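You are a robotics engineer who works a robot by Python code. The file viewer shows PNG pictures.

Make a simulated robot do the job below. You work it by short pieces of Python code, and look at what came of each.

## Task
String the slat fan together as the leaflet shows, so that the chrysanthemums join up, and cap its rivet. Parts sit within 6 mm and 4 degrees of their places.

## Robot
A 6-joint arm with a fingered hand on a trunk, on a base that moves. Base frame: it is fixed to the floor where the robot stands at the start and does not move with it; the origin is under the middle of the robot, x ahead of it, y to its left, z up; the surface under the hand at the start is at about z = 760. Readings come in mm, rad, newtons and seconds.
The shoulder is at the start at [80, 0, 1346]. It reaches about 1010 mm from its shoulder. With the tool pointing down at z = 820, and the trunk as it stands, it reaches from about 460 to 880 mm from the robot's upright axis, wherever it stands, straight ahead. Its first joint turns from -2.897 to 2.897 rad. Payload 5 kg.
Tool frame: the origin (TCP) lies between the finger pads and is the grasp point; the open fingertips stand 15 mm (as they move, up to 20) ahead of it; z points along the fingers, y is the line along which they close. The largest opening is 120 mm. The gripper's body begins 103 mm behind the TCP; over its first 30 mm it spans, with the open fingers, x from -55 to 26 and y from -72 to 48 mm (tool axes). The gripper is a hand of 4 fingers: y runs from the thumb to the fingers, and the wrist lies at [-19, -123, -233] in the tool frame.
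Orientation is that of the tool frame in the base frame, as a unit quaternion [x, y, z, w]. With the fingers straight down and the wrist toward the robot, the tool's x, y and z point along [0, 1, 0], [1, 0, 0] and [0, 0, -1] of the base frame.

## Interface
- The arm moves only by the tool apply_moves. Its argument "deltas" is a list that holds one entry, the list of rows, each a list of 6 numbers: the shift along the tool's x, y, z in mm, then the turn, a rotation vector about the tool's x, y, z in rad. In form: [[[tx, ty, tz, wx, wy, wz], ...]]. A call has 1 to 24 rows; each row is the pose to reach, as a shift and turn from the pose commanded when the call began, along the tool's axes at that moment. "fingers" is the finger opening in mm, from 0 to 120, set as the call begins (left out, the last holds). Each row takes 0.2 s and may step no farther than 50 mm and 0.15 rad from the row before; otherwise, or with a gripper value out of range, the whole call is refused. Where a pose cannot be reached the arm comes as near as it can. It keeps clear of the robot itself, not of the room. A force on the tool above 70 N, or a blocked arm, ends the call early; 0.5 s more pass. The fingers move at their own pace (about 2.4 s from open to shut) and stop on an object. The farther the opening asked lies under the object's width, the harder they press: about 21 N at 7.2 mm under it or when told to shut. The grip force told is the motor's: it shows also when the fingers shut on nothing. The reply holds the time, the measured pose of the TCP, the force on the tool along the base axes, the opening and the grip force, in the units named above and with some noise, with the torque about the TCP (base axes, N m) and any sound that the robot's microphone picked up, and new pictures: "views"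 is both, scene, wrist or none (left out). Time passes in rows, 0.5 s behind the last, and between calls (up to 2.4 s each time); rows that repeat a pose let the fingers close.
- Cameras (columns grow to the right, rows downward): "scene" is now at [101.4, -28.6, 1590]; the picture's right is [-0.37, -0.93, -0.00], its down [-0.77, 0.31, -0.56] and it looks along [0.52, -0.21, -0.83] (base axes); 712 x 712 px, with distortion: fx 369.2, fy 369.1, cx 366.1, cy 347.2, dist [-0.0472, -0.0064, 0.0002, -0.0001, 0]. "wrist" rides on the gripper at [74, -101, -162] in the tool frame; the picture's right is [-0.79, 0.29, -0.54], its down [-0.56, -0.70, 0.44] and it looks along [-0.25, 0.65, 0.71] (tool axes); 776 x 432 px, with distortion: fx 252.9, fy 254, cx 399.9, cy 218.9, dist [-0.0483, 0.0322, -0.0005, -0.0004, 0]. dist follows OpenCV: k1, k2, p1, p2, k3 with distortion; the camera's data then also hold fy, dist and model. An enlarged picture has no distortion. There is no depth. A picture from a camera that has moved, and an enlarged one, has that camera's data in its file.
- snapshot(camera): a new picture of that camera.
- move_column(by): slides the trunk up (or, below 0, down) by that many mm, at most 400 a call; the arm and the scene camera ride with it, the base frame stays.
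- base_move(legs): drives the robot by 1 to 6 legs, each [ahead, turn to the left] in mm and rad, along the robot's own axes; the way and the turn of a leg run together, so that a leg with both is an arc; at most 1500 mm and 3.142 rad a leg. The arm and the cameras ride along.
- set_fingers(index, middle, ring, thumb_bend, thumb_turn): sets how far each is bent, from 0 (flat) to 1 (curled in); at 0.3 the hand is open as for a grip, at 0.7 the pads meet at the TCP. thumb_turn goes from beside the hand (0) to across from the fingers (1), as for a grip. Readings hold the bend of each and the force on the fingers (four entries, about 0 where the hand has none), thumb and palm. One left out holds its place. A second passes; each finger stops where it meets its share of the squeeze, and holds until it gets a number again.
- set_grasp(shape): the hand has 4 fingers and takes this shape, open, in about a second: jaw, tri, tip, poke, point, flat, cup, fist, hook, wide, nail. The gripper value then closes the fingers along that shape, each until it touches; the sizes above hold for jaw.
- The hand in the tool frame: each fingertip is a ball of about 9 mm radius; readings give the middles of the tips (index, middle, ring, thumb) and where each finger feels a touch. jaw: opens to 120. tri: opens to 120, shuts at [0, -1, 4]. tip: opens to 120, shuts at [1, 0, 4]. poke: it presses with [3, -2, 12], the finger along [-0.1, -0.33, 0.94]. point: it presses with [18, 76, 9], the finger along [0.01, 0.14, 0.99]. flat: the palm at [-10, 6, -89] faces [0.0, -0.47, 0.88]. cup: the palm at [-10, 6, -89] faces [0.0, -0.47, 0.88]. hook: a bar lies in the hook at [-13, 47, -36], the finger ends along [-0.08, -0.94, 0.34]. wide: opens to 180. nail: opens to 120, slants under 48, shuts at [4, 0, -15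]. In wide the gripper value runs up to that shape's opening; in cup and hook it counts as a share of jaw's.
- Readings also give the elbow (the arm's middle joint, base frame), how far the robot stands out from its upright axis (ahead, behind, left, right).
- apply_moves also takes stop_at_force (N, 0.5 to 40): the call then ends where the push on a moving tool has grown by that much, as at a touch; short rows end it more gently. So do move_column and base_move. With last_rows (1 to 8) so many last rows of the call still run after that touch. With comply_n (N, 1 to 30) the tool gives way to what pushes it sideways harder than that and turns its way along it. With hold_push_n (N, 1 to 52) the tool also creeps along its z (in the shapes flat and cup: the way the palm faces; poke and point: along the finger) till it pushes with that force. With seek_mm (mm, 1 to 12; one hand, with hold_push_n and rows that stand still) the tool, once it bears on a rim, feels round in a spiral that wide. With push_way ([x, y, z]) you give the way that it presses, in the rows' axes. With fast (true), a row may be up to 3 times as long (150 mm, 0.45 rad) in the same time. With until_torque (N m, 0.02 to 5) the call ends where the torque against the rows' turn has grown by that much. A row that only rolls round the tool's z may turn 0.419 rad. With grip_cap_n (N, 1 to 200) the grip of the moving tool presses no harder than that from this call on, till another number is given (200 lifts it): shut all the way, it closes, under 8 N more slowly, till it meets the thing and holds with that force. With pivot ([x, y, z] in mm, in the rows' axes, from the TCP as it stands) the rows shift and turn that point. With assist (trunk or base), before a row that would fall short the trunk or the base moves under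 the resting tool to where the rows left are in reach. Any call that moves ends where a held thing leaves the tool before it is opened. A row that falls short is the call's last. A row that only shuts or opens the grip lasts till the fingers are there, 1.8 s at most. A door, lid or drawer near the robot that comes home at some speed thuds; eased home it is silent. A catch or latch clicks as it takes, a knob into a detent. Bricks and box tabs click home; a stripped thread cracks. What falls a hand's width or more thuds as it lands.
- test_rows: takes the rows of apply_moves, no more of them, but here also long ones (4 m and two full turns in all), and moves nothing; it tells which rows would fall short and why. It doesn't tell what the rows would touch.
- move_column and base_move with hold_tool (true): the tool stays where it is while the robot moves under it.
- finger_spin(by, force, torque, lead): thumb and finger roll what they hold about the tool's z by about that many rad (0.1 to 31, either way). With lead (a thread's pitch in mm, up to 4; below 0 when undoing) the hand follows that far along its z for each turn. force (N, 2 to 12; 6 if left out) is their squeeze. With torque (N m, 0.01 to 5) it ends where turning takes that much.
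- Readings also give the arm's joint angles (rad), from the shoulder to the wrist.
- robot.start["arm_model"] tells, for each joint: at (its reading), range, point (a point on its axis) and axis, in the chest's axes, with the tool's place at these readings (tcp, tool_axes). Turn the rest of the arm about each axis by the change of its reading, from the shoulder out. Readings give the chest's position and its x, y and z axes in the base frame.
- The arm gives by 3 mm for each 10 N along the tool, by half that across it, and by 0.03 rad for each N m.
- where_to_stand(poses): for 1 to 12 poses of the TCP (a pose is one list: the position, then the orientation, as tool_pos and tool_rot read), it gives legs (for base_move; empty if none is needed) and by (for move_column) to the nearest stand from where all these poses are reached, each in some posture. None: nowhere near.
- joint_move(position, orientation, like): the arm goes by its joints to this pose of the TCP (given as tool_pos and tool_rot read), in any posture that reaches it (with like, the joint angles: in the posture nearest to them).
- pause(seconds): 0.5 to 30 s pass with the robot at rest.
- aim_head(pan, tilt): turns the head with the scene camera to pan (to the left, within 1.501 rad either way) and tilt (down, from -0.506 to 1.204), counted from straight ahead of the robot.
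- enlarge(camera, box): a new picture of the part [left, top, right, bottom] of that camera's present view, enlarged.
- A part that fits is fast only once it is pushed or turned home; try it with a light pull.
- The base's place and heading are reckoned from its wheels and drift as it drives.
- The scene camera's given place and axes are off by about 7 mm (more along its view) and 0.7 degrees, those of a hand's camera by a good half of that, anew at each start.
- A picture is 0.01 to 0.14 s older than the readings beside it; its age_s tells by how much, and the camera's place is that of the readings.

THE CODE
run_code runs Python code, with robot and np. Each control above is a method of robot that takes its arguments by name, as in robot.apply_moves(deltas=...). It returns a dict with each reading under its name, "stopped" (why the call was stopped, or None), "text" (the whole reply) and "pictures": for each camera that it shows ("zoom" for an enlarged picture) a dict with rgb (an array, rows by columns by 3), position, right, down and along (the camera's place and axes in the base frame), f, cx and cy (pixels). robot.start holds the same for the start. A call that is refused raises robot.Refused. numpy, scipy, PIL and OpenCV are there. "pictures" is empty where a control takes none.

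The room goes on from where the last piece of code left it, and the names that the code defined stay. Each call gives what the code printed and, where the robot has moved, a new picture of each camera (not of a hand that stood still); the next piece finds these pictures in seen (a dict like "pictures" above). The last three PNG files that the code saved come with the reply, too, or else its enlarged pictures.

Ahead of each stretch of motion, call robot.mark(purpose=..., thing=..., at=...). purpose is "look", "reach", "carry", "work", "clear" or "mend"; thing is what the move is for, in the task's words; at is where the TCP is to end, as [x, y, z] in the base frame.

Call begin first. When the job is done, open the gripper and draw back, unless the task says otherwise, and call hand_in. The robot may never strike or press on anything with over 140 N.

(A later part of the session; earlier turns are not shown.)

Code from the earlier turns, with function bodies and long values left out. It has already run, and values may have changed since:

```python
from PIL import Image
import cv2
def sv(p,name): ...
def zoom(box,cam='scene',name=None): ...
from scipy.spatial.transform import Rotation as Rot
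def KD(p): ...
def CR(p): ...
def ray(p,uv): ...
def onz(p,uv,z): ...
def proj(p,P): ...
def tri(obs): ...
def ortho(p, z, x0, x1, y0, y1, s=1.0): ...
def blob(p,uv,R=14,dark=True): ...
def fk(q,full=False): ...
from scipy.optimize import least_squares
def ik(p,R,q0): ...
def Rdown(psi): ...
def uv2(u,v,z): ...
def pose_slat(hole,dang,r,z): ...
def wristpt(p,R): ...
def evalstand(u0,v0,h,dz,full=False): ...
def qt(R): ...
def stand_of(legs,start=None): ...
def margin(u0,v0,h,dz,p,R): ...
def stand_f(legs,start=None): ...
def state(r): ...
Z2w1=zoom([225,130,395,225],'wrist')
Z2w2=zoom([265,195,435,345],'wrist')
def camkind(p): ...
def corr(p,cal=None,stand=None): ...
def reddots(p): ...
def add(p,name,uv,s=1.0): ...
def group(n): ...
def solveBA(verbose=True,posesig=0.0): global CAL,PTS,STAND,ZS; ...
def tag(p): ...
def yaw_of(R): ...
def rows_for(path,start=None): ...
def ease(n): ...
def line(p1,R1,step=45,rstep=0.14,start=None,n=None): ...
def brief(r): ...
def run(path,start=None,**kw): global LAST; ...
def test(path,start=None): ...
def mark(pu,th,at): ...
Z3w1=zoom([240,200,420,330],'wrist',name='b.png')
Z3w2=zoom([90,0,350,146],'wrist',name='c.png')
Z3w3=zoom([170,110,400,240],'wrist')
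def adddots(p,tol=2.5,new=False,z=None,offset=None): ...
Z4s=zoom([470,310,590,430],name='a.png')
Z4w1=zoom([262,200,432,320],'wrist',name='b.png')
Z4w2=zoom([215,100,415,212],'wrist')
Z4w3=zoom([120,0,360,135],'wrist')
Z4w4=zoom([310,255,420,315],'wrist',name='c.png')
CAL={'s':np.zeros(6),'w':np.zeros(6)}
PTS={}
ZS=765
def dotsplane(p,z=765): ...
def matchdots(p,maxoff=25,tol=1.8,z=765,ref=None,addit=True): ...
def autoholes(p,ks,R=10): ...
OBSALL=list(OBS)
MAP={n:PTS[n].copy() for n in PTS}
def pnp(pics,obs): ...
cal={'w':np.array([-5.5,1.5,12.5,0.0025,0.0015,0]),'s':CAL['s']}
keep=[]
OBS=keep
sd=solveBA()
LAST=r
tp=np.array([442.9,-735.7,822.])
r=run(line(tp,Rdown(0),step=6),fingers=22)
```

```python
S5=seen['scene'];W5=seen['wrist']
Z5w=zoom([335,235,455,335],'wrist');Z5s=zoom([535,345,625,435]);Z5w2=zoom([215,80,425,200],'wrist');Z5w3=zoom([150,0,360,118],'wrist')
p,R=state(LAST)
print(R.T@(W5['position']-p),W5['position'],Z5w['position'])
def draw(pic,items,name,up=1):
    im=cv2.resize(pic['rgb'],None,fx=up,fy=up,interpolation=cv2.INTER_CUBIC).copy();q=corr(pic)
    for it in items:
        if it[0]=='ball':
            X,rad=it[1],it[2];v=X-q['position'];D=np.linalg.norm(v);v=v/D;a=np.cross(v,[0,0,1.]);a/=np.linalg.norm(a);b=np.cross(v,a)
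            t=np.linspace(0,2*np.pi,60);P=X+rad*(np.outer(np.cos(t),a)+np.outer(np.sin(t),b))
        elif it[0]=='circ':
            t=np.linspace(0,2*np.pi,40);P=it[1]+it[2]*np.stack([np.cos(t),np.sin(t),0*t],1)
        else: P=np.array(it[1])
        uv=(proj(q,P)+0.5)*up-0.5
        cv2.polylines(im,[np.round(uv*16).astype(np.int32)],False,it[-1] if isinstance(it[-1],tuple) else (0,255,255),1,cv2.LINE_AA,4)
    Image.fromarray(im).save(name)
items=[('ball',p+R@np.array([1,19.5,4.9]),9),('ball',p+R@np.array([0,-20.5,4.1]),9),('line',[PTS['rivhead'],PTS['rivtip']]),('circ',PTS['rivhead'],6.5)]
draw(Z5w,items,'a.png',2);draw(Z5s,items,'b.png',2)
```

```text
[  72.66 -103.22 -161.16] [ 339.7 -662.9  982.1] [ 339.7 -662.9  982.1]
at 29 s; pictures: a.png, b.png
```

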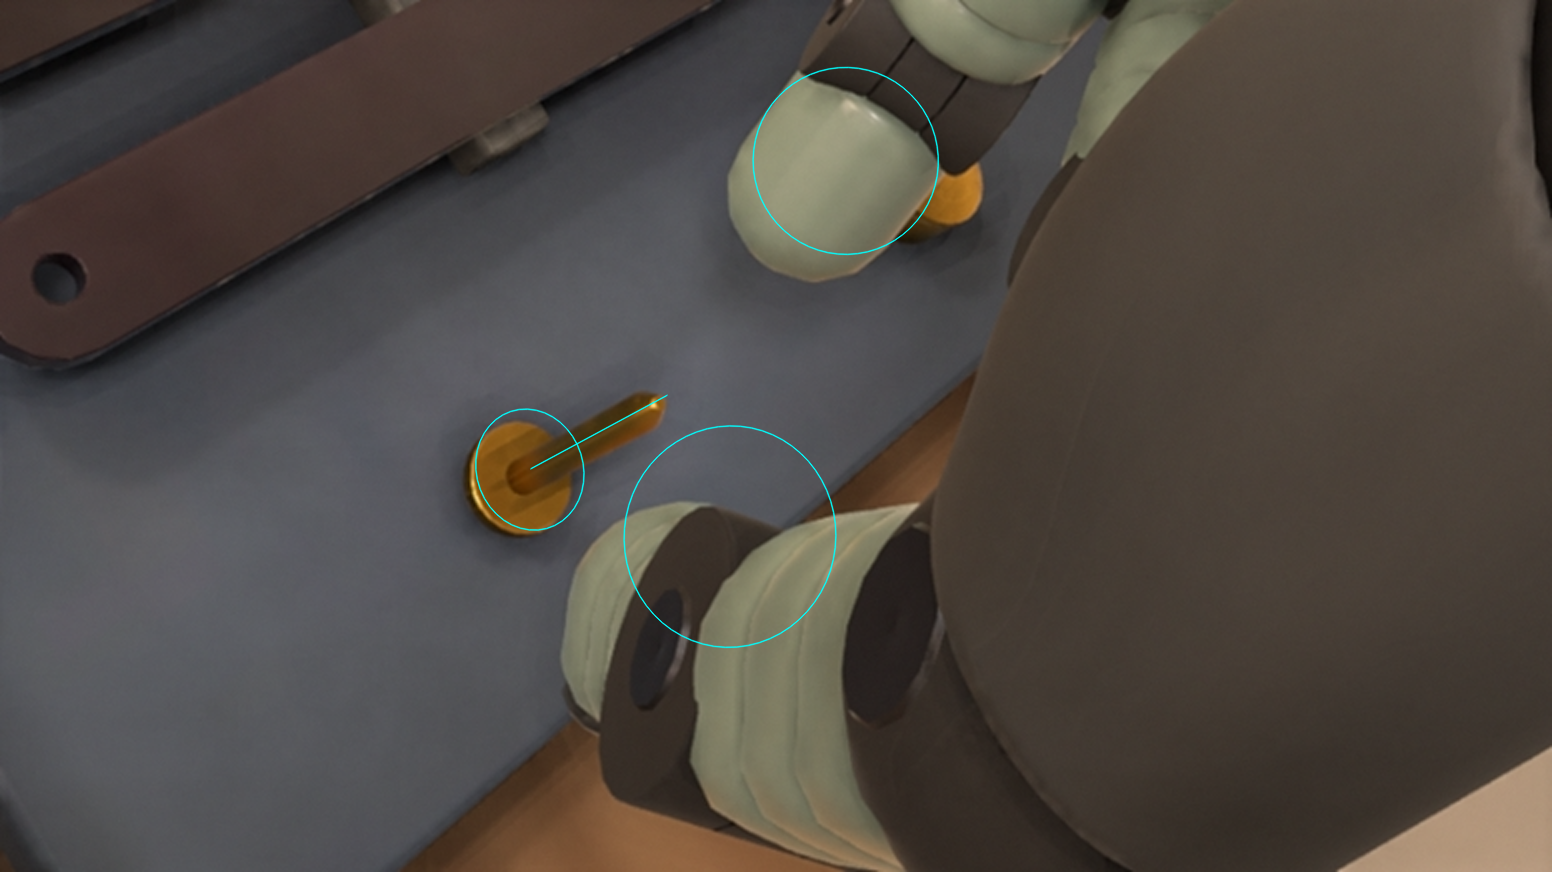

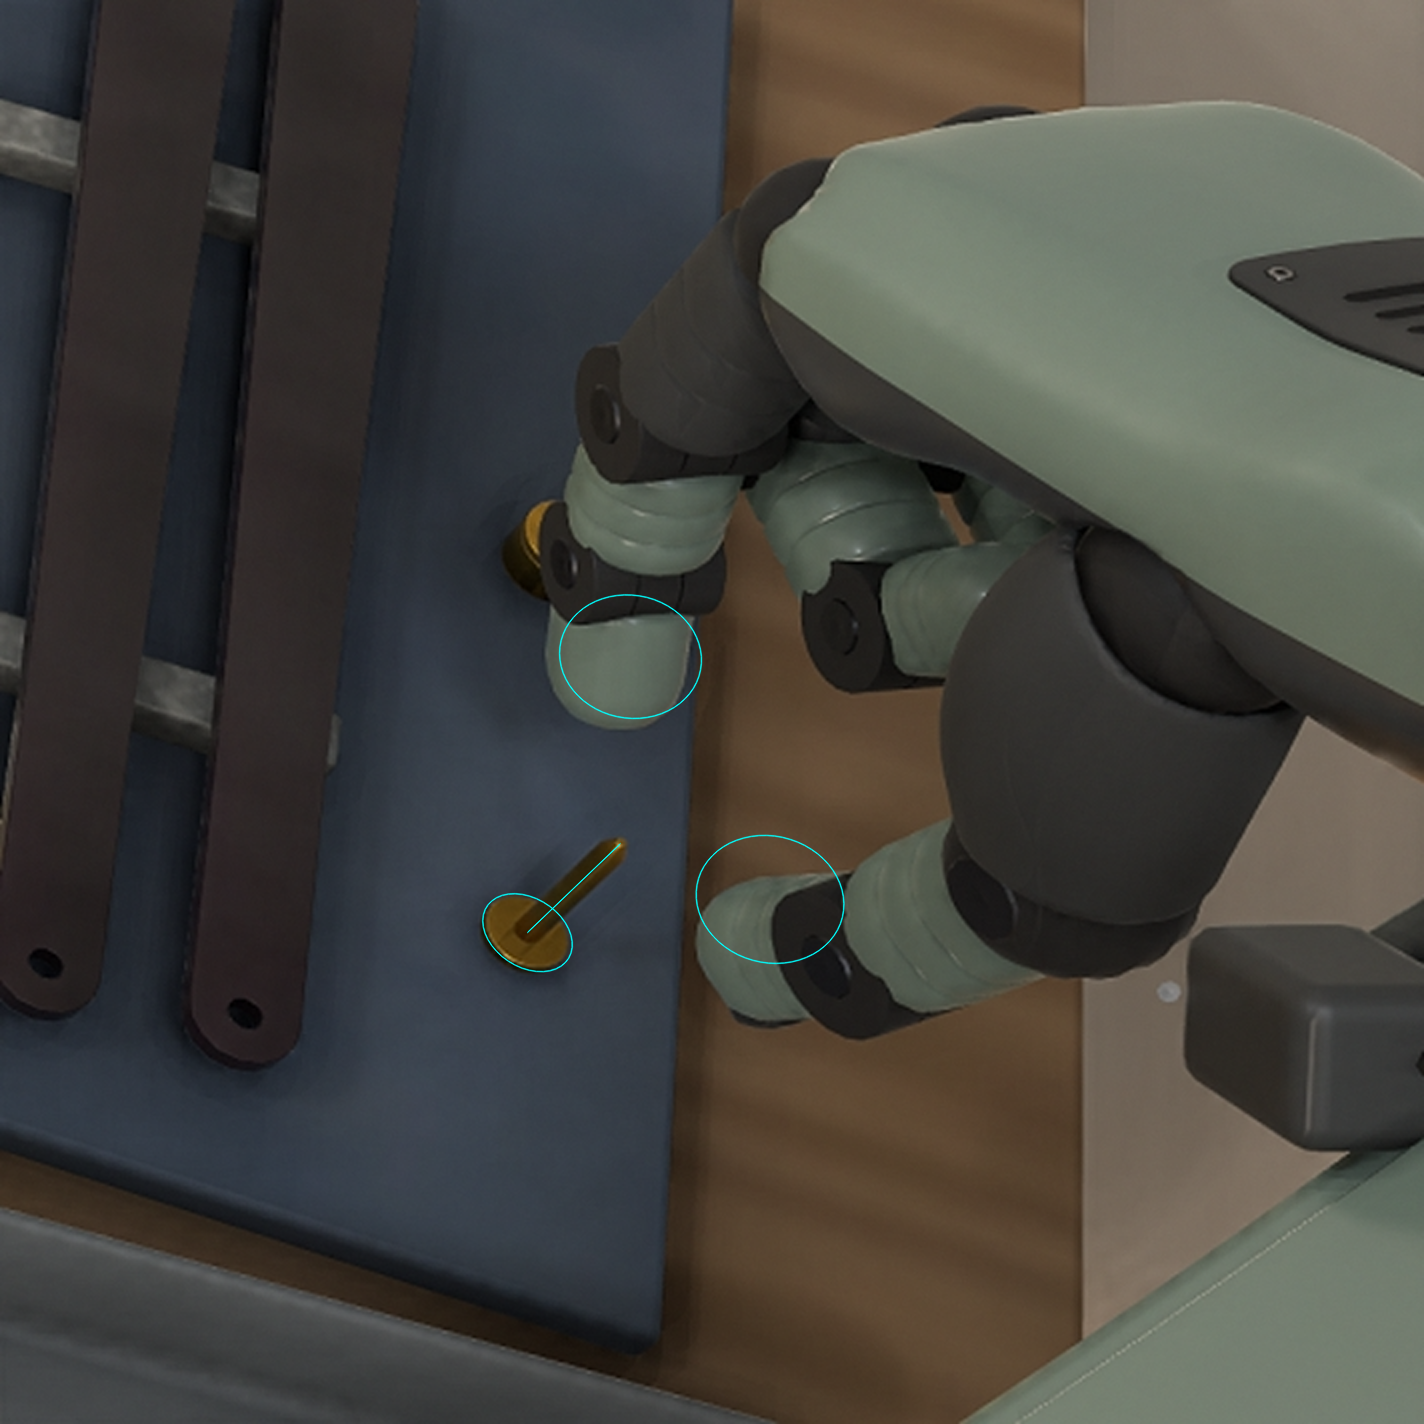

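```python
from scipy.sparse import lil_matrix
POSE={}
def pkey(p): return (camkind(p),)+tuple(np.round(p['position'],1))+tuple(np.round(p['along'],4))
def corr(p,cal=None,pose=None):
    cal=CAL if cal is None else cal; pose=POSE if pose is None else pose
    c=cal[camkind(p)]+pose.get(pkey(p),0);R=CR(p).T
    pos=np.array(p['position'])+R@c[:3];R=R@Rot.from_rotvec(c[3:]).as_matrix()
    q=dict(p);q.update(position=pos,right=R[:,0],down=R[:,1],along=R[:,2]);return q
SC=np.array([1,1,1,1e-3,1e-3,1e-3]);PSIG={'w':np.array([.7,.7,.7,1.5,1.5,1.5]),'s':np.array([.5,.5,.5,.4,.4,.4])}
PRI={'s':(np.zeros(6),np.array([4,4,7,7,7,7.])),'w':(np.zeros(6),np.array([2.3,2.3,4,4.5,4.5,4.5]))}
EXTRA=[]  # (name,axis,value,sigma)
def solveBA(verbose=True):
    global CAL,PTS,ZS,POSE
    names=sorted({o[2] for o in OBS});cnt={n:len({pkey(o[0]) for o in OBS if o[2]==n}) for n in names}
    names=[n for n in names if cnt[n]>1 or group(n)];ix={n:i for i,n in enumerate(names)}
    obs=[o for o in OBS if o[2] in ix]
    X=np.array([PTS[n] if n in PTS else onz(corr([o for o in obs if o[2]==n][-1][0]),[o for o in obs if o[2]==n][-1][1],778) for n in names])
    pics={}
    for o in obs: pics.setdefault(id(o[0]),[]).append(o)
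    pk=[(l[0][0],np.array([ix[o[2]] for o in l]),np.array([o[1] for o in l]),np.array([o[3] for o in l])) for l in pics.values()]
    keys=sorted({pkey(a[0]) for a in pk});kx={k:13+6*i for i,k in enumerate(keys)};n0=13+6*len(keys);N=n0+3*len(names)
    x=np.r_[CAL['s']/SC,CAL['w']/SC,ZS,np.concatenate([POSE.get(k,np.zeros(6))/SC for k in keys]),X.ravel()]
    def pr(p,c,Xs): return proj(corr(p,{camkind(p):c*SC},{}),Xs)
    for it in range(8):
        H=np.zeros((N,N));g=np.zeros(N);X=x[n0:].reshape(-1,3)
        def acc(J,idx,r):
            H[np.ix_(idx,idx)]+=J.T@J;g[idx]+=J.T@r
        for p,ii,uv,sg in pk:
            c0=0 if camkind(p)=='s' else 6;k=kx[pkey(p)];c=x[c0:c0+6]+x[k:k+6]
            u=pr(p,c,X[ii]);e=(u-uv)/sg[:,None];w=1/np.sqrt(np.maximum(1,np.linalg.norm(e,axis=1)/2))/sg
            Jc=np.stack([(pr(p,c+np.eye(6)[j]*1e-2,X[ii])-u)/1e-2 for j in range(6)],2);Jx=np.stack([(pr(p,c,X[ii]+np.eye(3)[j]*1e-2)-u)/1e-2 for j in range(3)],2)
            for m,i in enumerate(ii): acc(np.c_[Jc[m],Jc[m],Jx[m]]*w[m],np.r_[c0:c0+6,k:k+6,n0+3*i:n0+3*i+3],(u-uv)[m]*w[m])
        for c0,kk in ((0,'s'),(6,'w')): acc(np.diag(1/PRI[kk][1]),np.r_[c0:c0+6],(x[c0:c0+6]-PRI[kk][0])/PRI[kk][1])
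        for k in keys: acc(np.diag(1/PSIG[k[0]]),np.r_[kx[k]:kx[k]+6],x[kx[k]:kx[k]+6]/PSIG[k[0]])
        for n,i in ix.items():
            if group(n): acc(np.array([[10.,-10]]),np.array([n0+3*i+2,12]),np.array([10*(X[i,2]-x[12])]))
        for n,a,v,s_ in EXTRA: acc(np.array([[1/s_]]),np.array([n0+3*ix[n]+a]),np.array([(X[ix[n],a]-v)/s_]))
        dx=-np.linalg.solve(H+1e-6*np.eye(N),g);x=x+dx
        if np.abs(dx).max()<0.01: break
    CAL={'s':x[:6]*SC,'w':x[6:12]*SC};ZS=x[12];X=x[n0:].reshape(-1,3);PTS.update({n:X[i] for n,i in ix.items()})
    for k in keys: POSE[k]=x[kx[k]:kx[k]+6]*SC
    sd=np.sqrt(np.diag(np.linalg.inv(H+1e-6*np.eye(N))))
    if verbose:
        print('s',x[:6],sd[:6]);print('w',x[6:12],sd[6:12]);print('zs',ZS,sd[12])
        for k in keys[-12:]: print(k[:4],x[kx[k]:kx[k]+6]) if verbose>1 else None
        for p,ii,uv,sg in pk[-8:]:
            e=proj(corr(p),X[ii])-uv;j=np.abs(e).max(1).argmax()
            print(camkind(p),int(p['f']),len(ii),'rms %.2f'%np.sqrt((e**2).mean()),names[ii[j]],e[j],end=' | ')
        print()
    return dict(zip(names,sd[n0:].reshape(-1,3)))
def adddots(p,tol=1.5,s=0.5):
    nm=[n for n in PTS if n[0]=='d' and n[1].isdigit() and n not in GONE];ref=np.array([PTS[n] for n in nm])
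    d=reddots(p)
    if len(d)==0: return 0
    P=np.array([onz(corr(p),x[:2],ZS) for x in d])
    D=np.linalg.norm(P[:,None]-ref[None],axis=2);j=D.argmin(1);ok=D.min(1)<3
    if ok.sum()==0: return 0
    off=np.median((ref[j]-P)[ok],0);D=np.linalg.norm((P+off)[:,None]-ref[None],axis=2);j=D.argmin(1);ok=D.min(1)<tol
    for x,k,o in zip(d,j,ok):
        if o: add(p,nm[k],x[:2],s)
    return int(ok.sum()),len(d),off
GONE=set()
h2=lambda uv:(np.array(uv,float)+0.5)/2-0.5
print(adddots(Z5w2),adddots(Z5w3))
add(Z5w,'rivhead',h2((521,477)));add(Z5w,'rivtip',h2((655,404)));add(Z5w,'gB',h2((59.5,278)))
add(Z5s,'rivhead',h2((527,931)));add(Z5s,'rivtip',h2((621.5,844)));add(Z5s,'gB',h2((245.5,1013.5)));add(Z5s,'gA',h2((45,963)))
Z5m=zoom([440,300,560,420]);print(adddots(Z5m))
sd=solveBA(2)
print({n:PTS[n] for n in ('rivhead','rivtip','gA','gB')})
def fitball(obs,X0,rad=None):
    rs=[ray(corr(p),uv) for p,uvs in obs for uv in uvs]
    def f(x): return [np.linalg.norm(np.cross(x[:3]-o,v))-(x[3] if rad is None else rad) for o,v in rs]
    s=least_squares(f,np.r_[X0,9]);return s.x,np.std(s.fun)
bi=fitball([(Z5w,[h2(u) for u in [(728,190),(735,228),(762,260),(790,276),(815,281),(858,272)]]),(Z5s,[h2(u) for u in [(546,660),(556,697),(585,720),(620,729),(655,722),(685,695)]])],p+R@np.array([1,21,5]))
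bt=fitball([(Z5w,[h2(u) for u in [(562,655),(567,597),(592,550),(625,522),(575,695)]]),(Z5s,[h2(u) for u in [(697,940),(706,908),(735,884),(704,975),(730,1008)]])],p+R@np.array([0,-26,4]))
p,R=state(LAST)
print(bi,R.T@(bi[0][:3]-p));print(bt,R.T@(bt[0][:3]-p))
```

```text
(17, 18, array([2.12, 0.14, 0.01])) (15, 15, array([2.53, 0.17, 0.02]))
(21, 21, array([0.13, 0.13, 0.01]))
s [ -1.04  -1.06 -11.42   3.74   4.46   3.17] [0.85 1.75 2.33 0.93 1.57 2.1 ]
w [-0.6  -0.81  5.31 -0.61  3.23  2.27] [1.64 1.59 2.47 1.63 1.55 1.96]
zs 770.9466369647472 3.0212136754970924
('s', np.float64(107.1), np.float64(-284.5), np.float64(1589.5)) [ 0.02 -0.16 -0.12  0.1   0.01  0.02]
('s', np.float64(150.1), np.float64(-224.6), np.float64(1513.3)) [ 0.12  0.08  0.08 -0.    0.08 -0.01]
('s', np.float64(150.2), np.float64(-224.7), np.float64(1590.7)) [-0.03  0.01  0.14 -0.05 -0.01 -0.04]
('s', np.float64(150.3), np.float64(-224.9), np.float64(1513.3)) [-0.04  0.03  0.    0.   -0.03  0.02]
('s', np.float64(150.3), np.float64(-224.9), np.float64(1590.7)) [-0.08  0.03 -0.16 -0.04 -0.03  0.02]
('w', np.float64(337.4), np.float64(-664.7), np.float64(1017.0)) [-0.63  0.1   0.34 -0.58 -0.04  0.41]
('w', np.float64(337.8), np.float64(-663.9), np.float64(1095.8)) [ 0.01  0.02  0.09 -0.39  0.32  0.11]
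('w', np.float64(339.7), np.float64(-662.9), np.float64(982.1)) [ 0.23 -0.58 -0.02  0.62  0.46  0.5 ]
('w', np.float64(385.2), np.float64(-447.9), np.float64(1153.8)) [ 0.33  0.39 -0.25  0.28 -0.38 -0.76]
w 800 21 rms 0.09 d19 [0.2  0.16] | w 908 2 rms 0.30 gA [ 0.42 -0.15] | w 1767 3 rms 0.41 rivtip [-0.29  0.77] | w 906 17 rms 0.10 d26 [-0.18 -0.07] | w 916 15 rms 0.07 d2 [ 0.05 -0.15] | w 1091 3 rms 0.42 rivtip [0.89 0.04] | s 2734 4 rms 0.47 gA [0.52 0.79] | s 2135 21 rms 0.08 d28 [ 0.19 -0.  ] | 
{'rivhead': array([ 442.31, -734.64,  763.23]), 'rivtip': array([ 442.49, -734.85,  792.71]), 'gA': array([ 443.4 , -654.64,  772.17]), 'gB': array([ 431.63, -680.83,  772.33])}
(array([ 463.15, -736.07,  809.57,    9.29]), np.float64(0.07996450617699716)) [-0.61 20.27 11.3 ]
(array([ 416.87, -738.7 ,  808.9 ,   10.6 ]), np.float64(0.10594540427768737)) [ -3.11 -26.02  12.04]
at 29 s; pictures: 093_zoom.png
```

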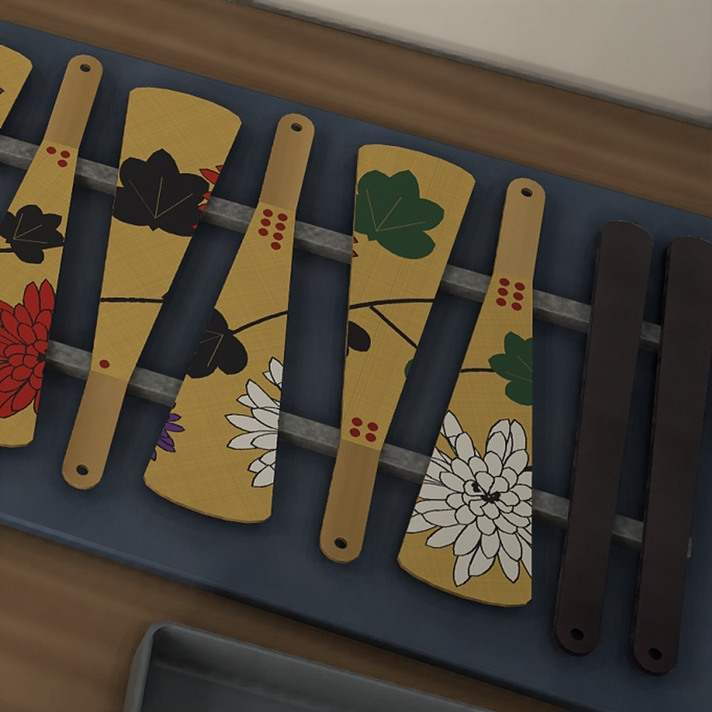

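```python
tp=np.array([443.0,-734.1,791.]);mark('reach','rivet',tp)
r=run(line(tp,Rdown(0),step=8),fingers=14);print(r['fingertips'],r['bend'])
Z6w=zoom([345,235,445,315],'wrist');Z6s=zoom([535,365,605,435]);Z6w2=zoom([215,60,425,180],'wrist');Z6w3=zoom([170,0,380,118],'wrist')
p,R=state(LAST);print(adddots(Z6w2),adddots(Z6w3));sd=solveBA(0)
ft=np.array(r['fingertips'])
items=[('ball',p+R@ft[0],9),('ball',p+R@ft[3],9),('line',[PTS['rivhead'],PTS['rivtip']]),('circ',PTS['rivhead'],6.5)]
draw(Z6w,items,'a.png',2);draw(Z6s,items,'b.png',2)
```

```text
{'time': 31.0, 'tool_pos': [443.6, -735.5, 790.4], 'wrist_force': [-0.7, 0.3, 0.3], 'wrist_torque': [0.02, 0.01, -0.03], 'gripper_width': 16.6, 'gripper_force': 0.0, 'finger forces': [0.0, 0.1, 0.1, 0.0, 0.1, 0.1], 'joint angles': [0.43, 0.47, 0.0, 1.51, 0.6, -1.68, -1.02]} yaw -0.16 z-axis [    4.2     1.4 -1000. ] chest z 1269.4 stopped None
["joints allow a turn about the tool's z of: [2.618, -0.873]"]
[[1.7, 15.7, 4.6], [-10.5, -4.9, -54.4], [-33.2, -8.1, -64.5], [0.4, -16.4, 3.6]] [0.65, 0.93, 0.95, 0.65, 1.0]
(17, 18, array([-0.87,  0.12, -0.  ])) (11, 12, array([-1.12,  0.09, -0.  ]))
at 31 s; pictures: scene, wrist, a.png, b.png
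```

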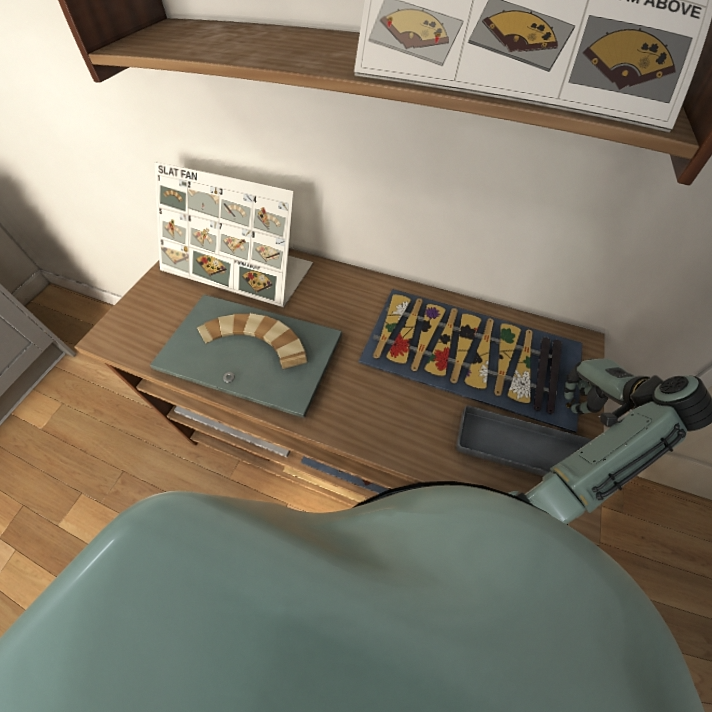

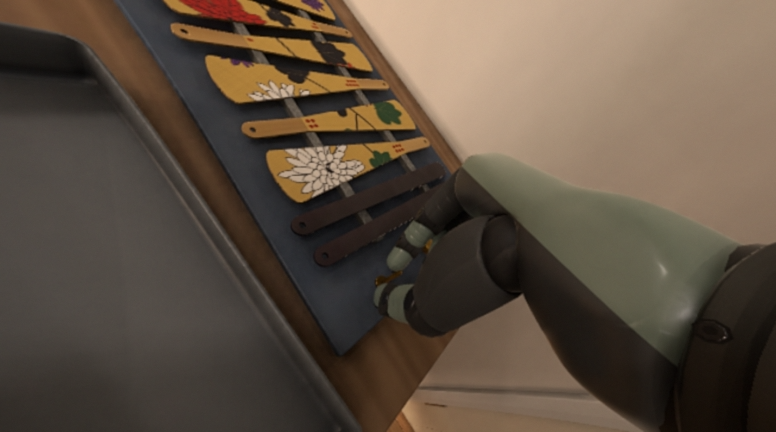

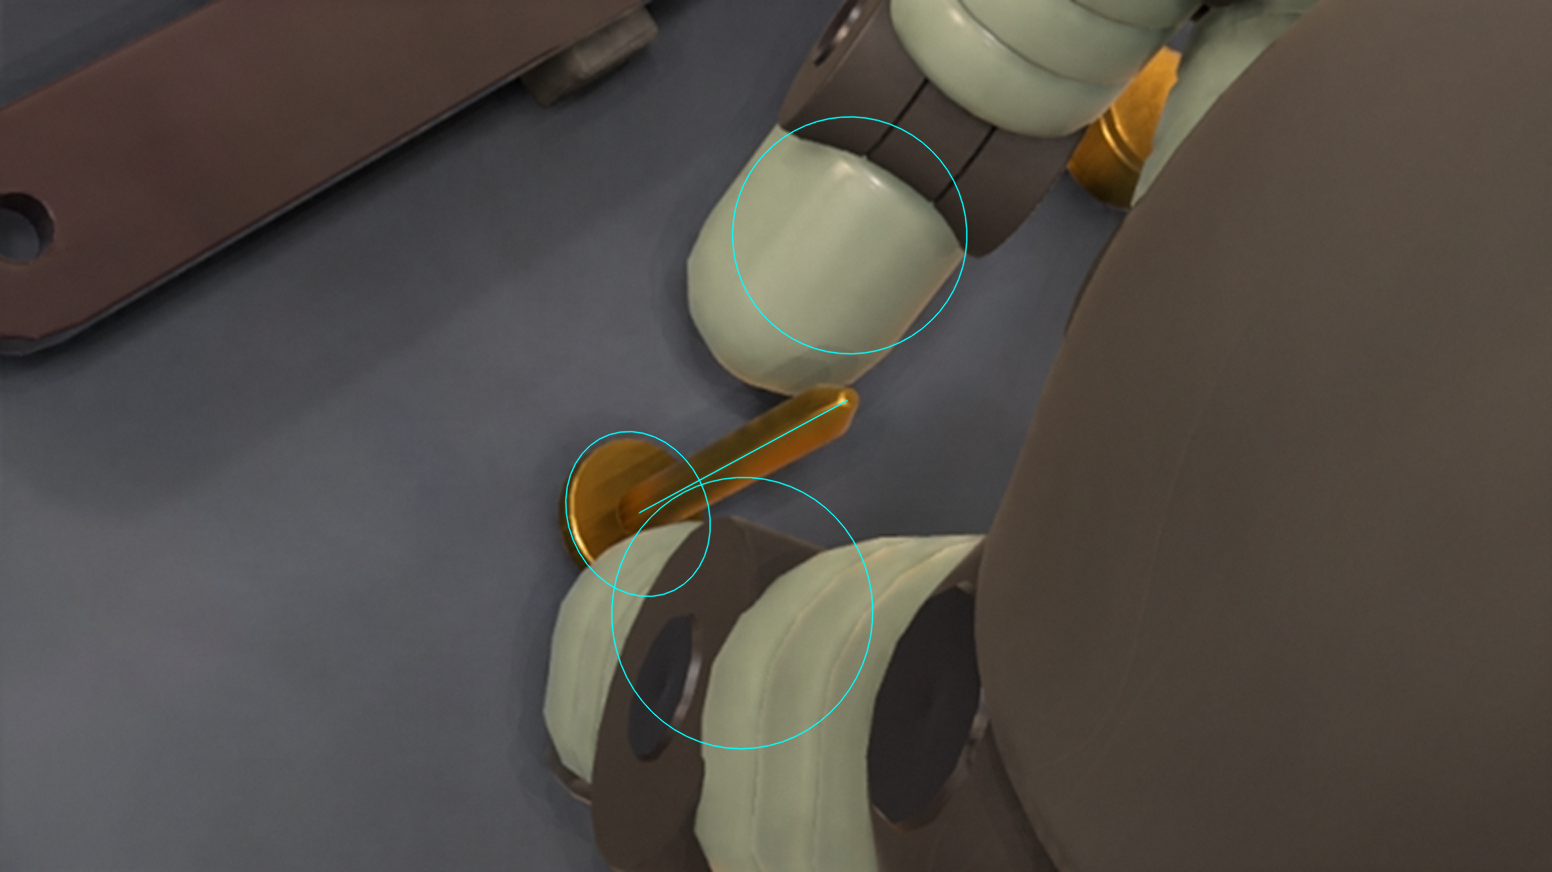

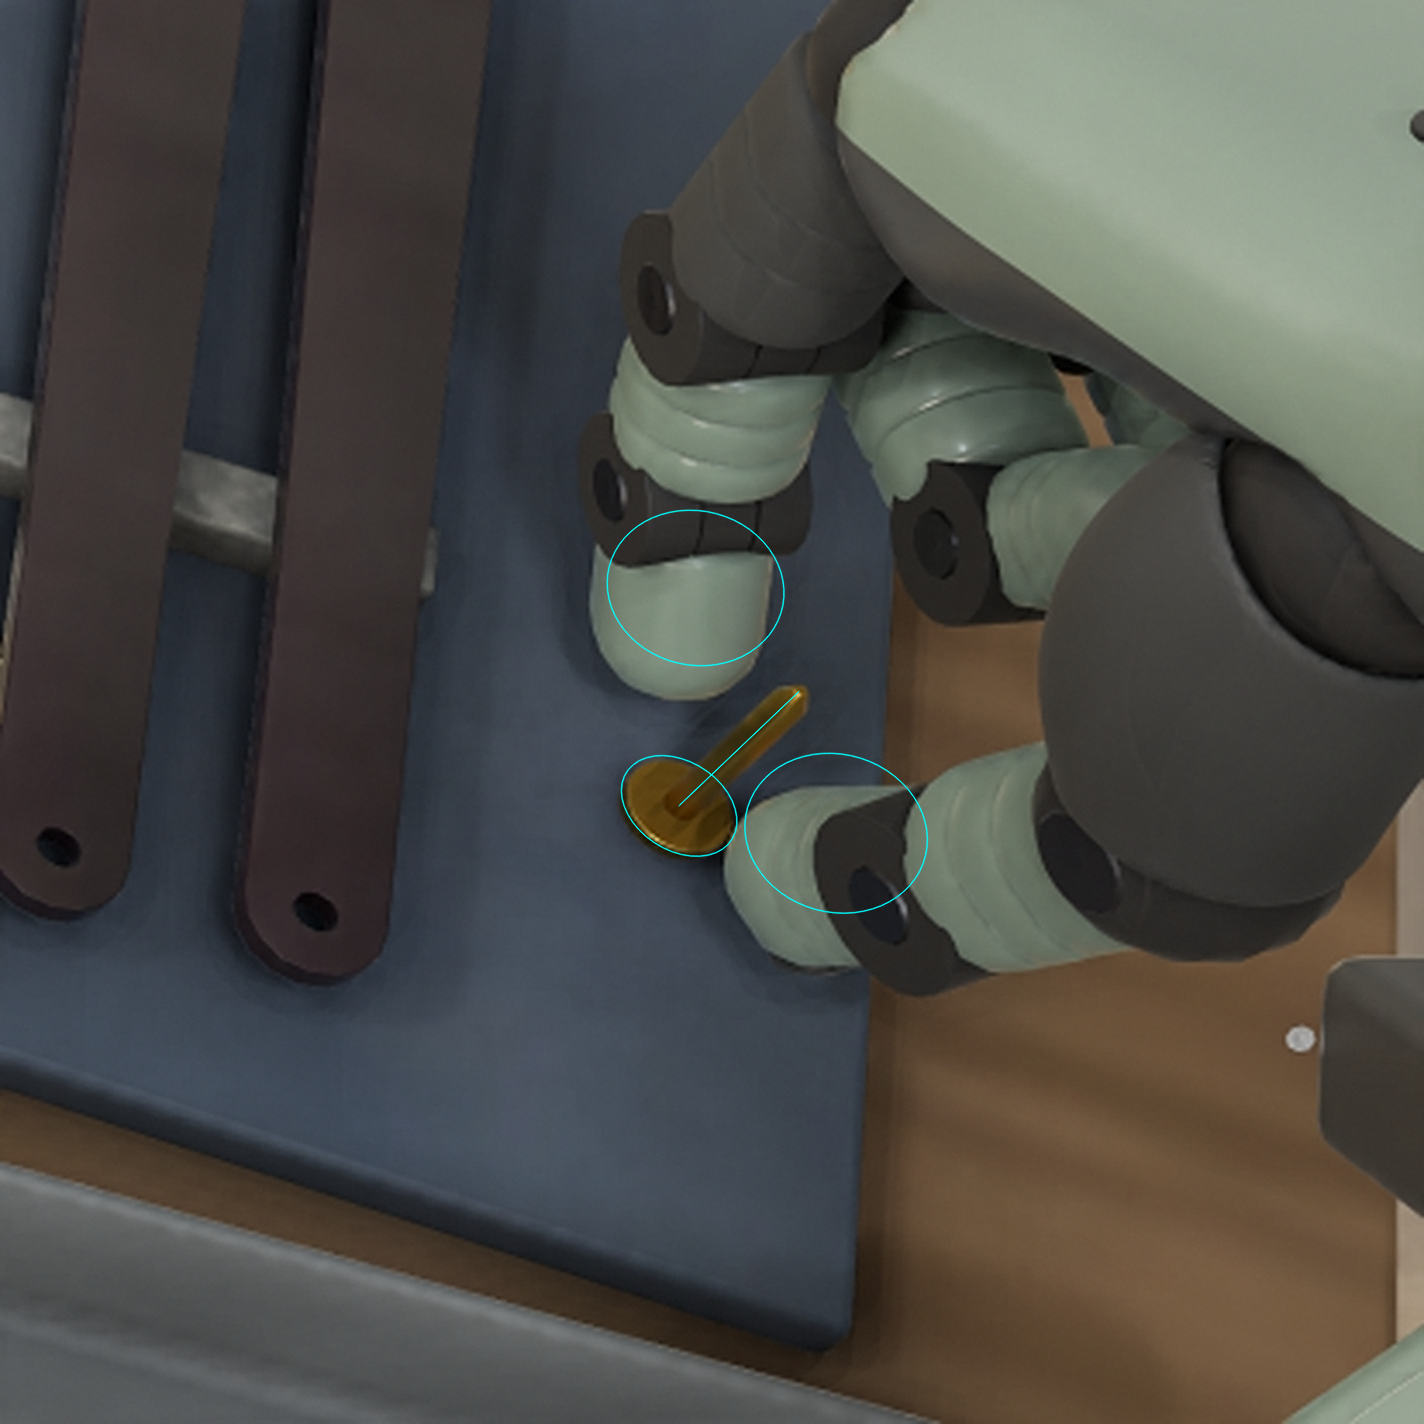

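```python
mark('reach','rivet',LAST['tool_pos'])
r=robot.apply_moves(deltas=[[[0]*6]],fingers=0,grip_cap_n=7);LAST=r;brief(r);print(r['fingertips']);print(r['text'])
Z7w=zoom([345,235,445,315],'wrist');Z7s=zoom([535,365,605,435]);Z7w2=zoom([215,60,425,180],'wrist');Z7w3=zoom([170,0,380,118],'wrist')
p,R=state(LAST);print(adddots(Z7w2),adddots(Z7w3));sd=solveBA(0)
ft=np.array(r['fingertips'])
items=[('line',[PTS['rivhead'],PTS['rivtip']]),('circ',PTS['rivhead'],6.5)]
draw(Z7w,items,'a.png',2);draw(Z7s,items,'b.png',2)
```

```text
{'time': 32.3, 'tool_pos': [443.8, -735.5, 790.6], 'wrist_force': [0.0, 0.0, 0.2], 'wrist_torque': [-0.02, 0.02, 0.02], 'gripper_width': 5.3, 'gripper_force': 7.2, 'finger forces': [4.1, 0.0, 0.0, 0.0, 4.2, 0.0], 'joint angles': [0.43, 0.47, 0.0, 1.51, 0.6, -1.68, -1.02]} yaw -0.16 z-axis [    4.2     1.4 -1000. ] chest z 1269.4 stopped None
['mean force: [-0.08, 0.13, 0.16]', 'touch: [[1.9, 3.1, 4.1], -, -, [2.8, -0.4, 3.1]]', "joints allow a turn about the tool's z of: [2.618, -0.873]"]
[[2.7, 9.7, 3.5], [-11.6, -4.7, -56.7], [-32.4, -8.5, -66.7], [-0.5, -9.4, 2.3]]
time: 32.3
tool_pos: [443.8, -735.5, 790.6]
tool_rot: [0.708, 0.706, 0.002, 0.001]
wrist_force: [0.0, 0.0, 0.2]
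mean force: [-0.08, 0.13, 0.16]
wrist_torque: [-0.02, 0.02, 0.02]
gripper_width: 5.3
gripper_force: 7.2
shape: tip
bend: [0.7, 0.94, 0.96, 0.69, 1.0]
finger forces: [4.1, 0.0, 0.0, 0.0, 4.2, 0.0]
fingertips: [[2.7, 9.7, 3.5], [-11.6, -4.7, -56.7], [-32.4, -8.5, -66.7], [-0.5, -9.4, 2.3]]
touch: [[1.9, 3.1, 4.1], -, -, [2.8, -0.4, 3.1]]
joint angles: [0.431, 0.471, 0.0, 1.511, 0.597, -1.677, -1.018]
elbow: [193.7, -452.3, 923.8]
joints allow a turn about the tool's z of: [2.618, -0.873]
trunk travel left (down, up): [-545.0, 295.0]
robot x, y, heading: [51.0, -194.4, -0.752]
stands out: [723.0, 296.0, 338.0, 338.0]
chest position: [51.9, -194.0, 1269.4]
chest axes: [[0.7326, -0.6806, -0.0001], [0.6806, 0.7326, 0.0001], [0.0001, -0.0002, 1.0]]
head pan, tilt: [0.618, 0.97]
(17, 18, array([-0.31,  0.2 , -0.  ])) (11, 12, array([-0.45,  0.13, -0.  ]))
at 32 s; pictures: scene, wrist, a.png, b.png
```

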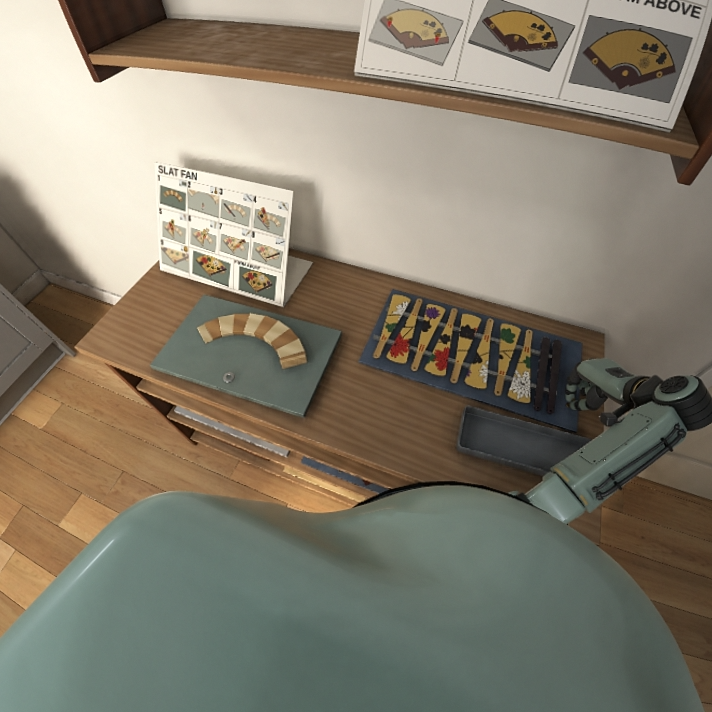

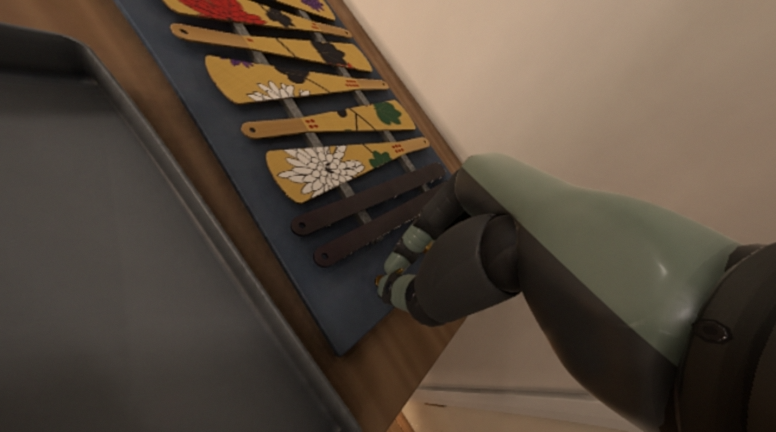

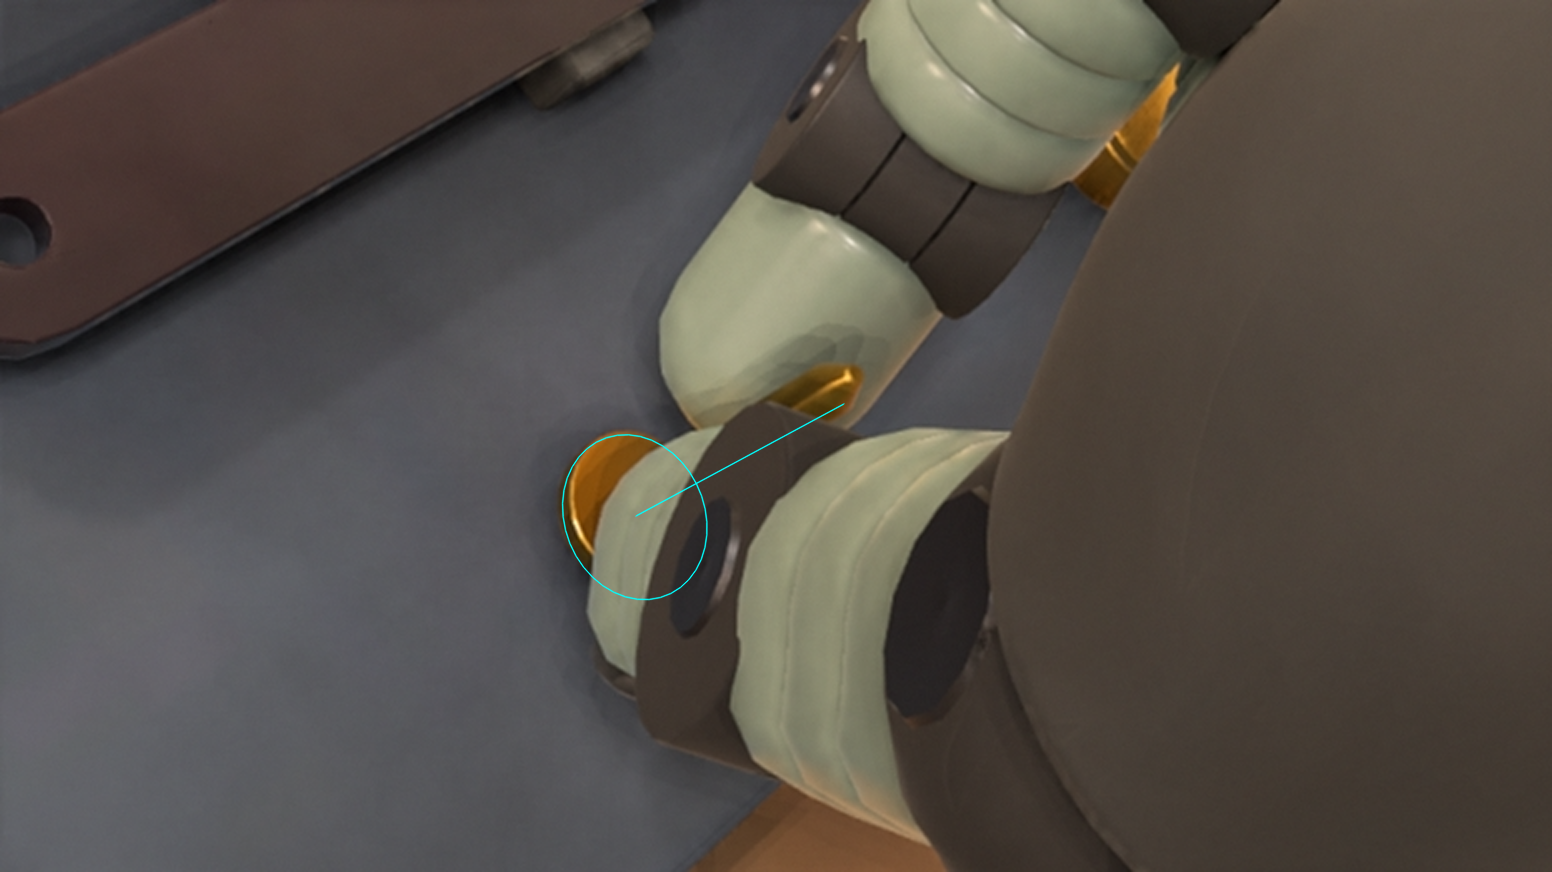

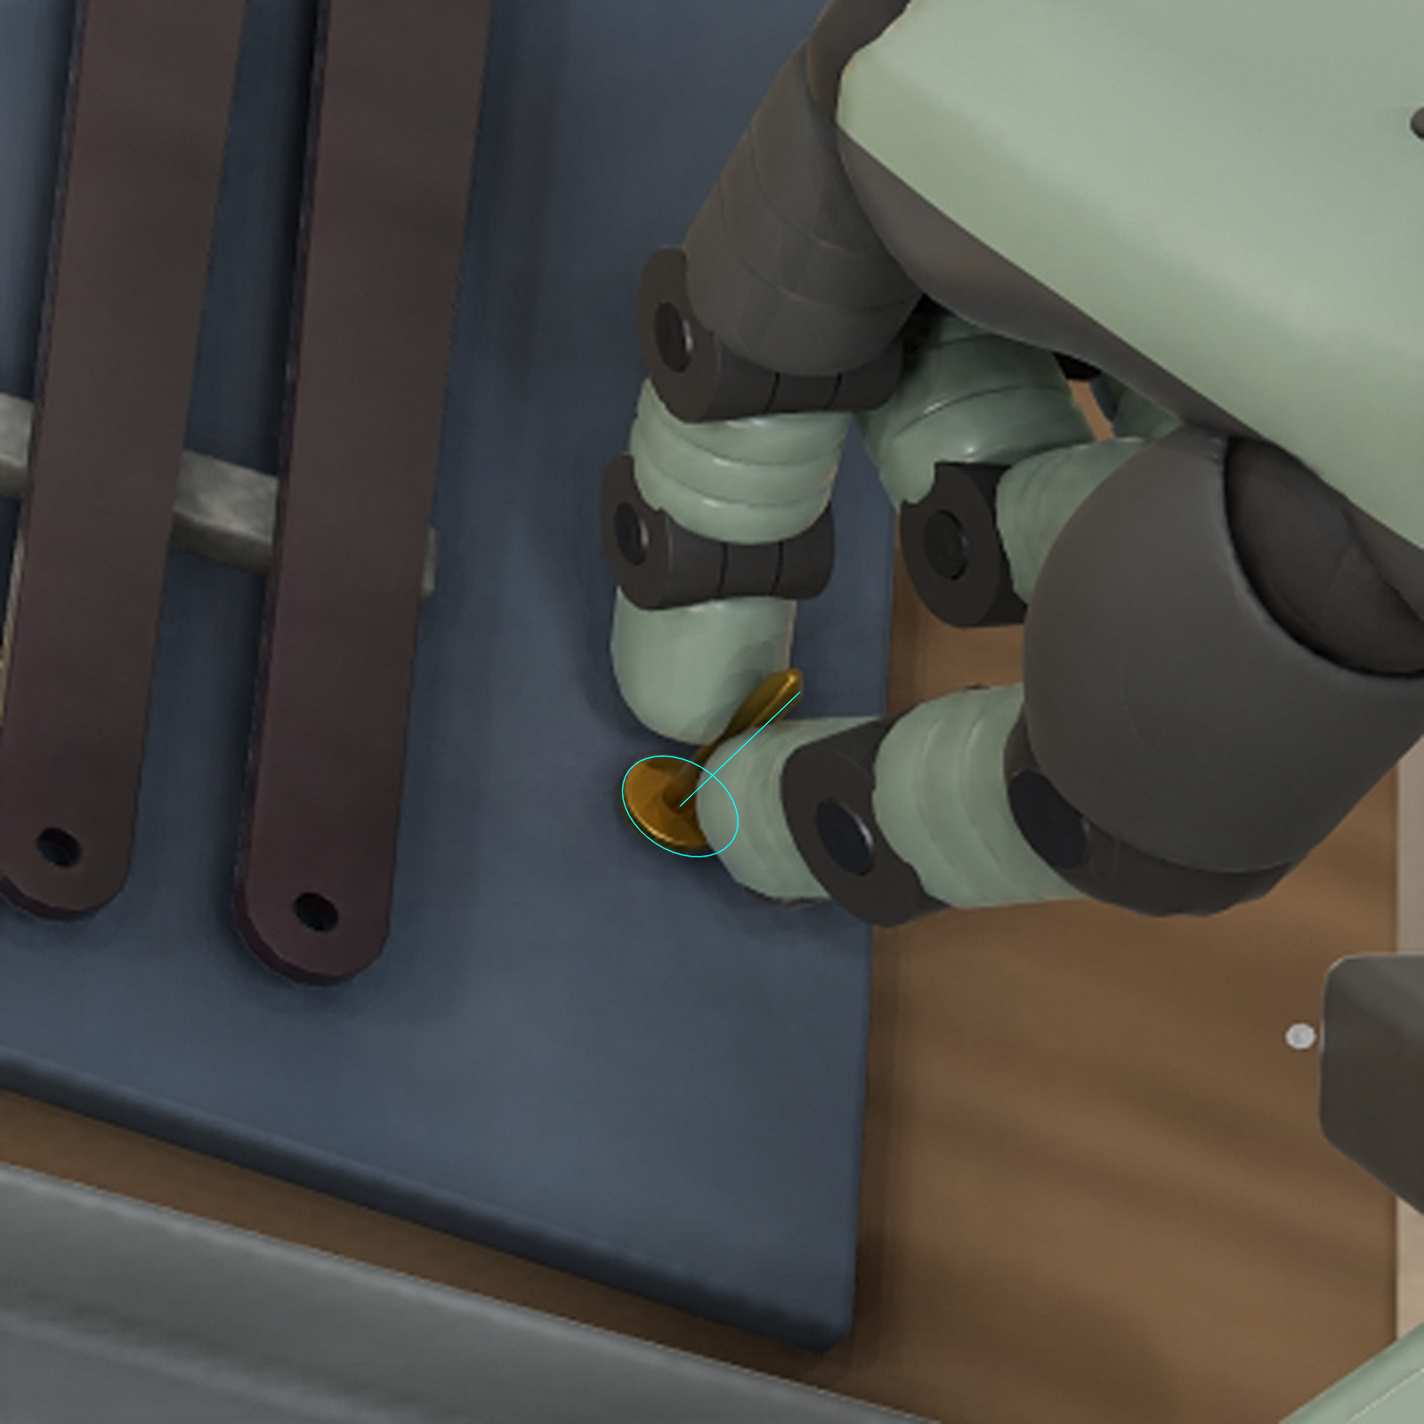

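```python
def fitcircle3(obs,X0,rad,axis=np.array([0,0,1.]),freerad=False):
    rs=[ray(corr(p),uv) for p,uvs in obs for uv in uvs]
    def f(x):
        c=x[:3];r_=x[3] if freerad else rad
        return [np.linalg.norm(o+v*((c-o)@axis)/(v@axis)-c)-r_ for o,v in rs]
    s=least_squares(f,np.r_[X0,rad]);return s.x,np.std(s.fun)
tipX,e=tri([(corr(Z7w),h2((849,376))),(corr(Z7s),h2((794,678)))]);print('tip',tipX,e)
print('tip on z',onz(corr(Z7w),h2((849,376)),793),onz(corr(Z7s),h2((794,678)),793))
print('head',onz(corr(Z7s),h2((677,797)),763.5))
# head size on the mat
print(fitcircle3([(Z4w4,[(252,280),(262,256),(285,246),(326,290),(318,315),(292,328),(265,316)]),(Z5s,[h2(u) for u in [(486,920),(510,896),(570,940),(552,967),(510,962)]])],PTS['rivhead'],6.3,freerad=True))
Z7j=zoom([190,285,310,405]);Z7r=zoom([209,358,249,398])
Z7j1=zoom([192,300,262,370]);Z7j2=zoom([245,305,315,375])
for n,p_ in (('a',Z7j),('b',Z7r)): sv(p_,n+'.png')
```

```text
tip [ 442.89 -733.48  795.02] [np.float64(0.0010098315166671972), np.float64(0.001009831516711319)]
tip on z [ 444.2  -734.43  793.  ] [ 443.72 -734.89  793.  ]
head [ 442.93 -734.73  763.5 ]
(array([ 442.01, -734.83,  762.93,    6.05]), np.float64(0.19322529564154386))
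at 32 s; pictures: a.png, b.png
```

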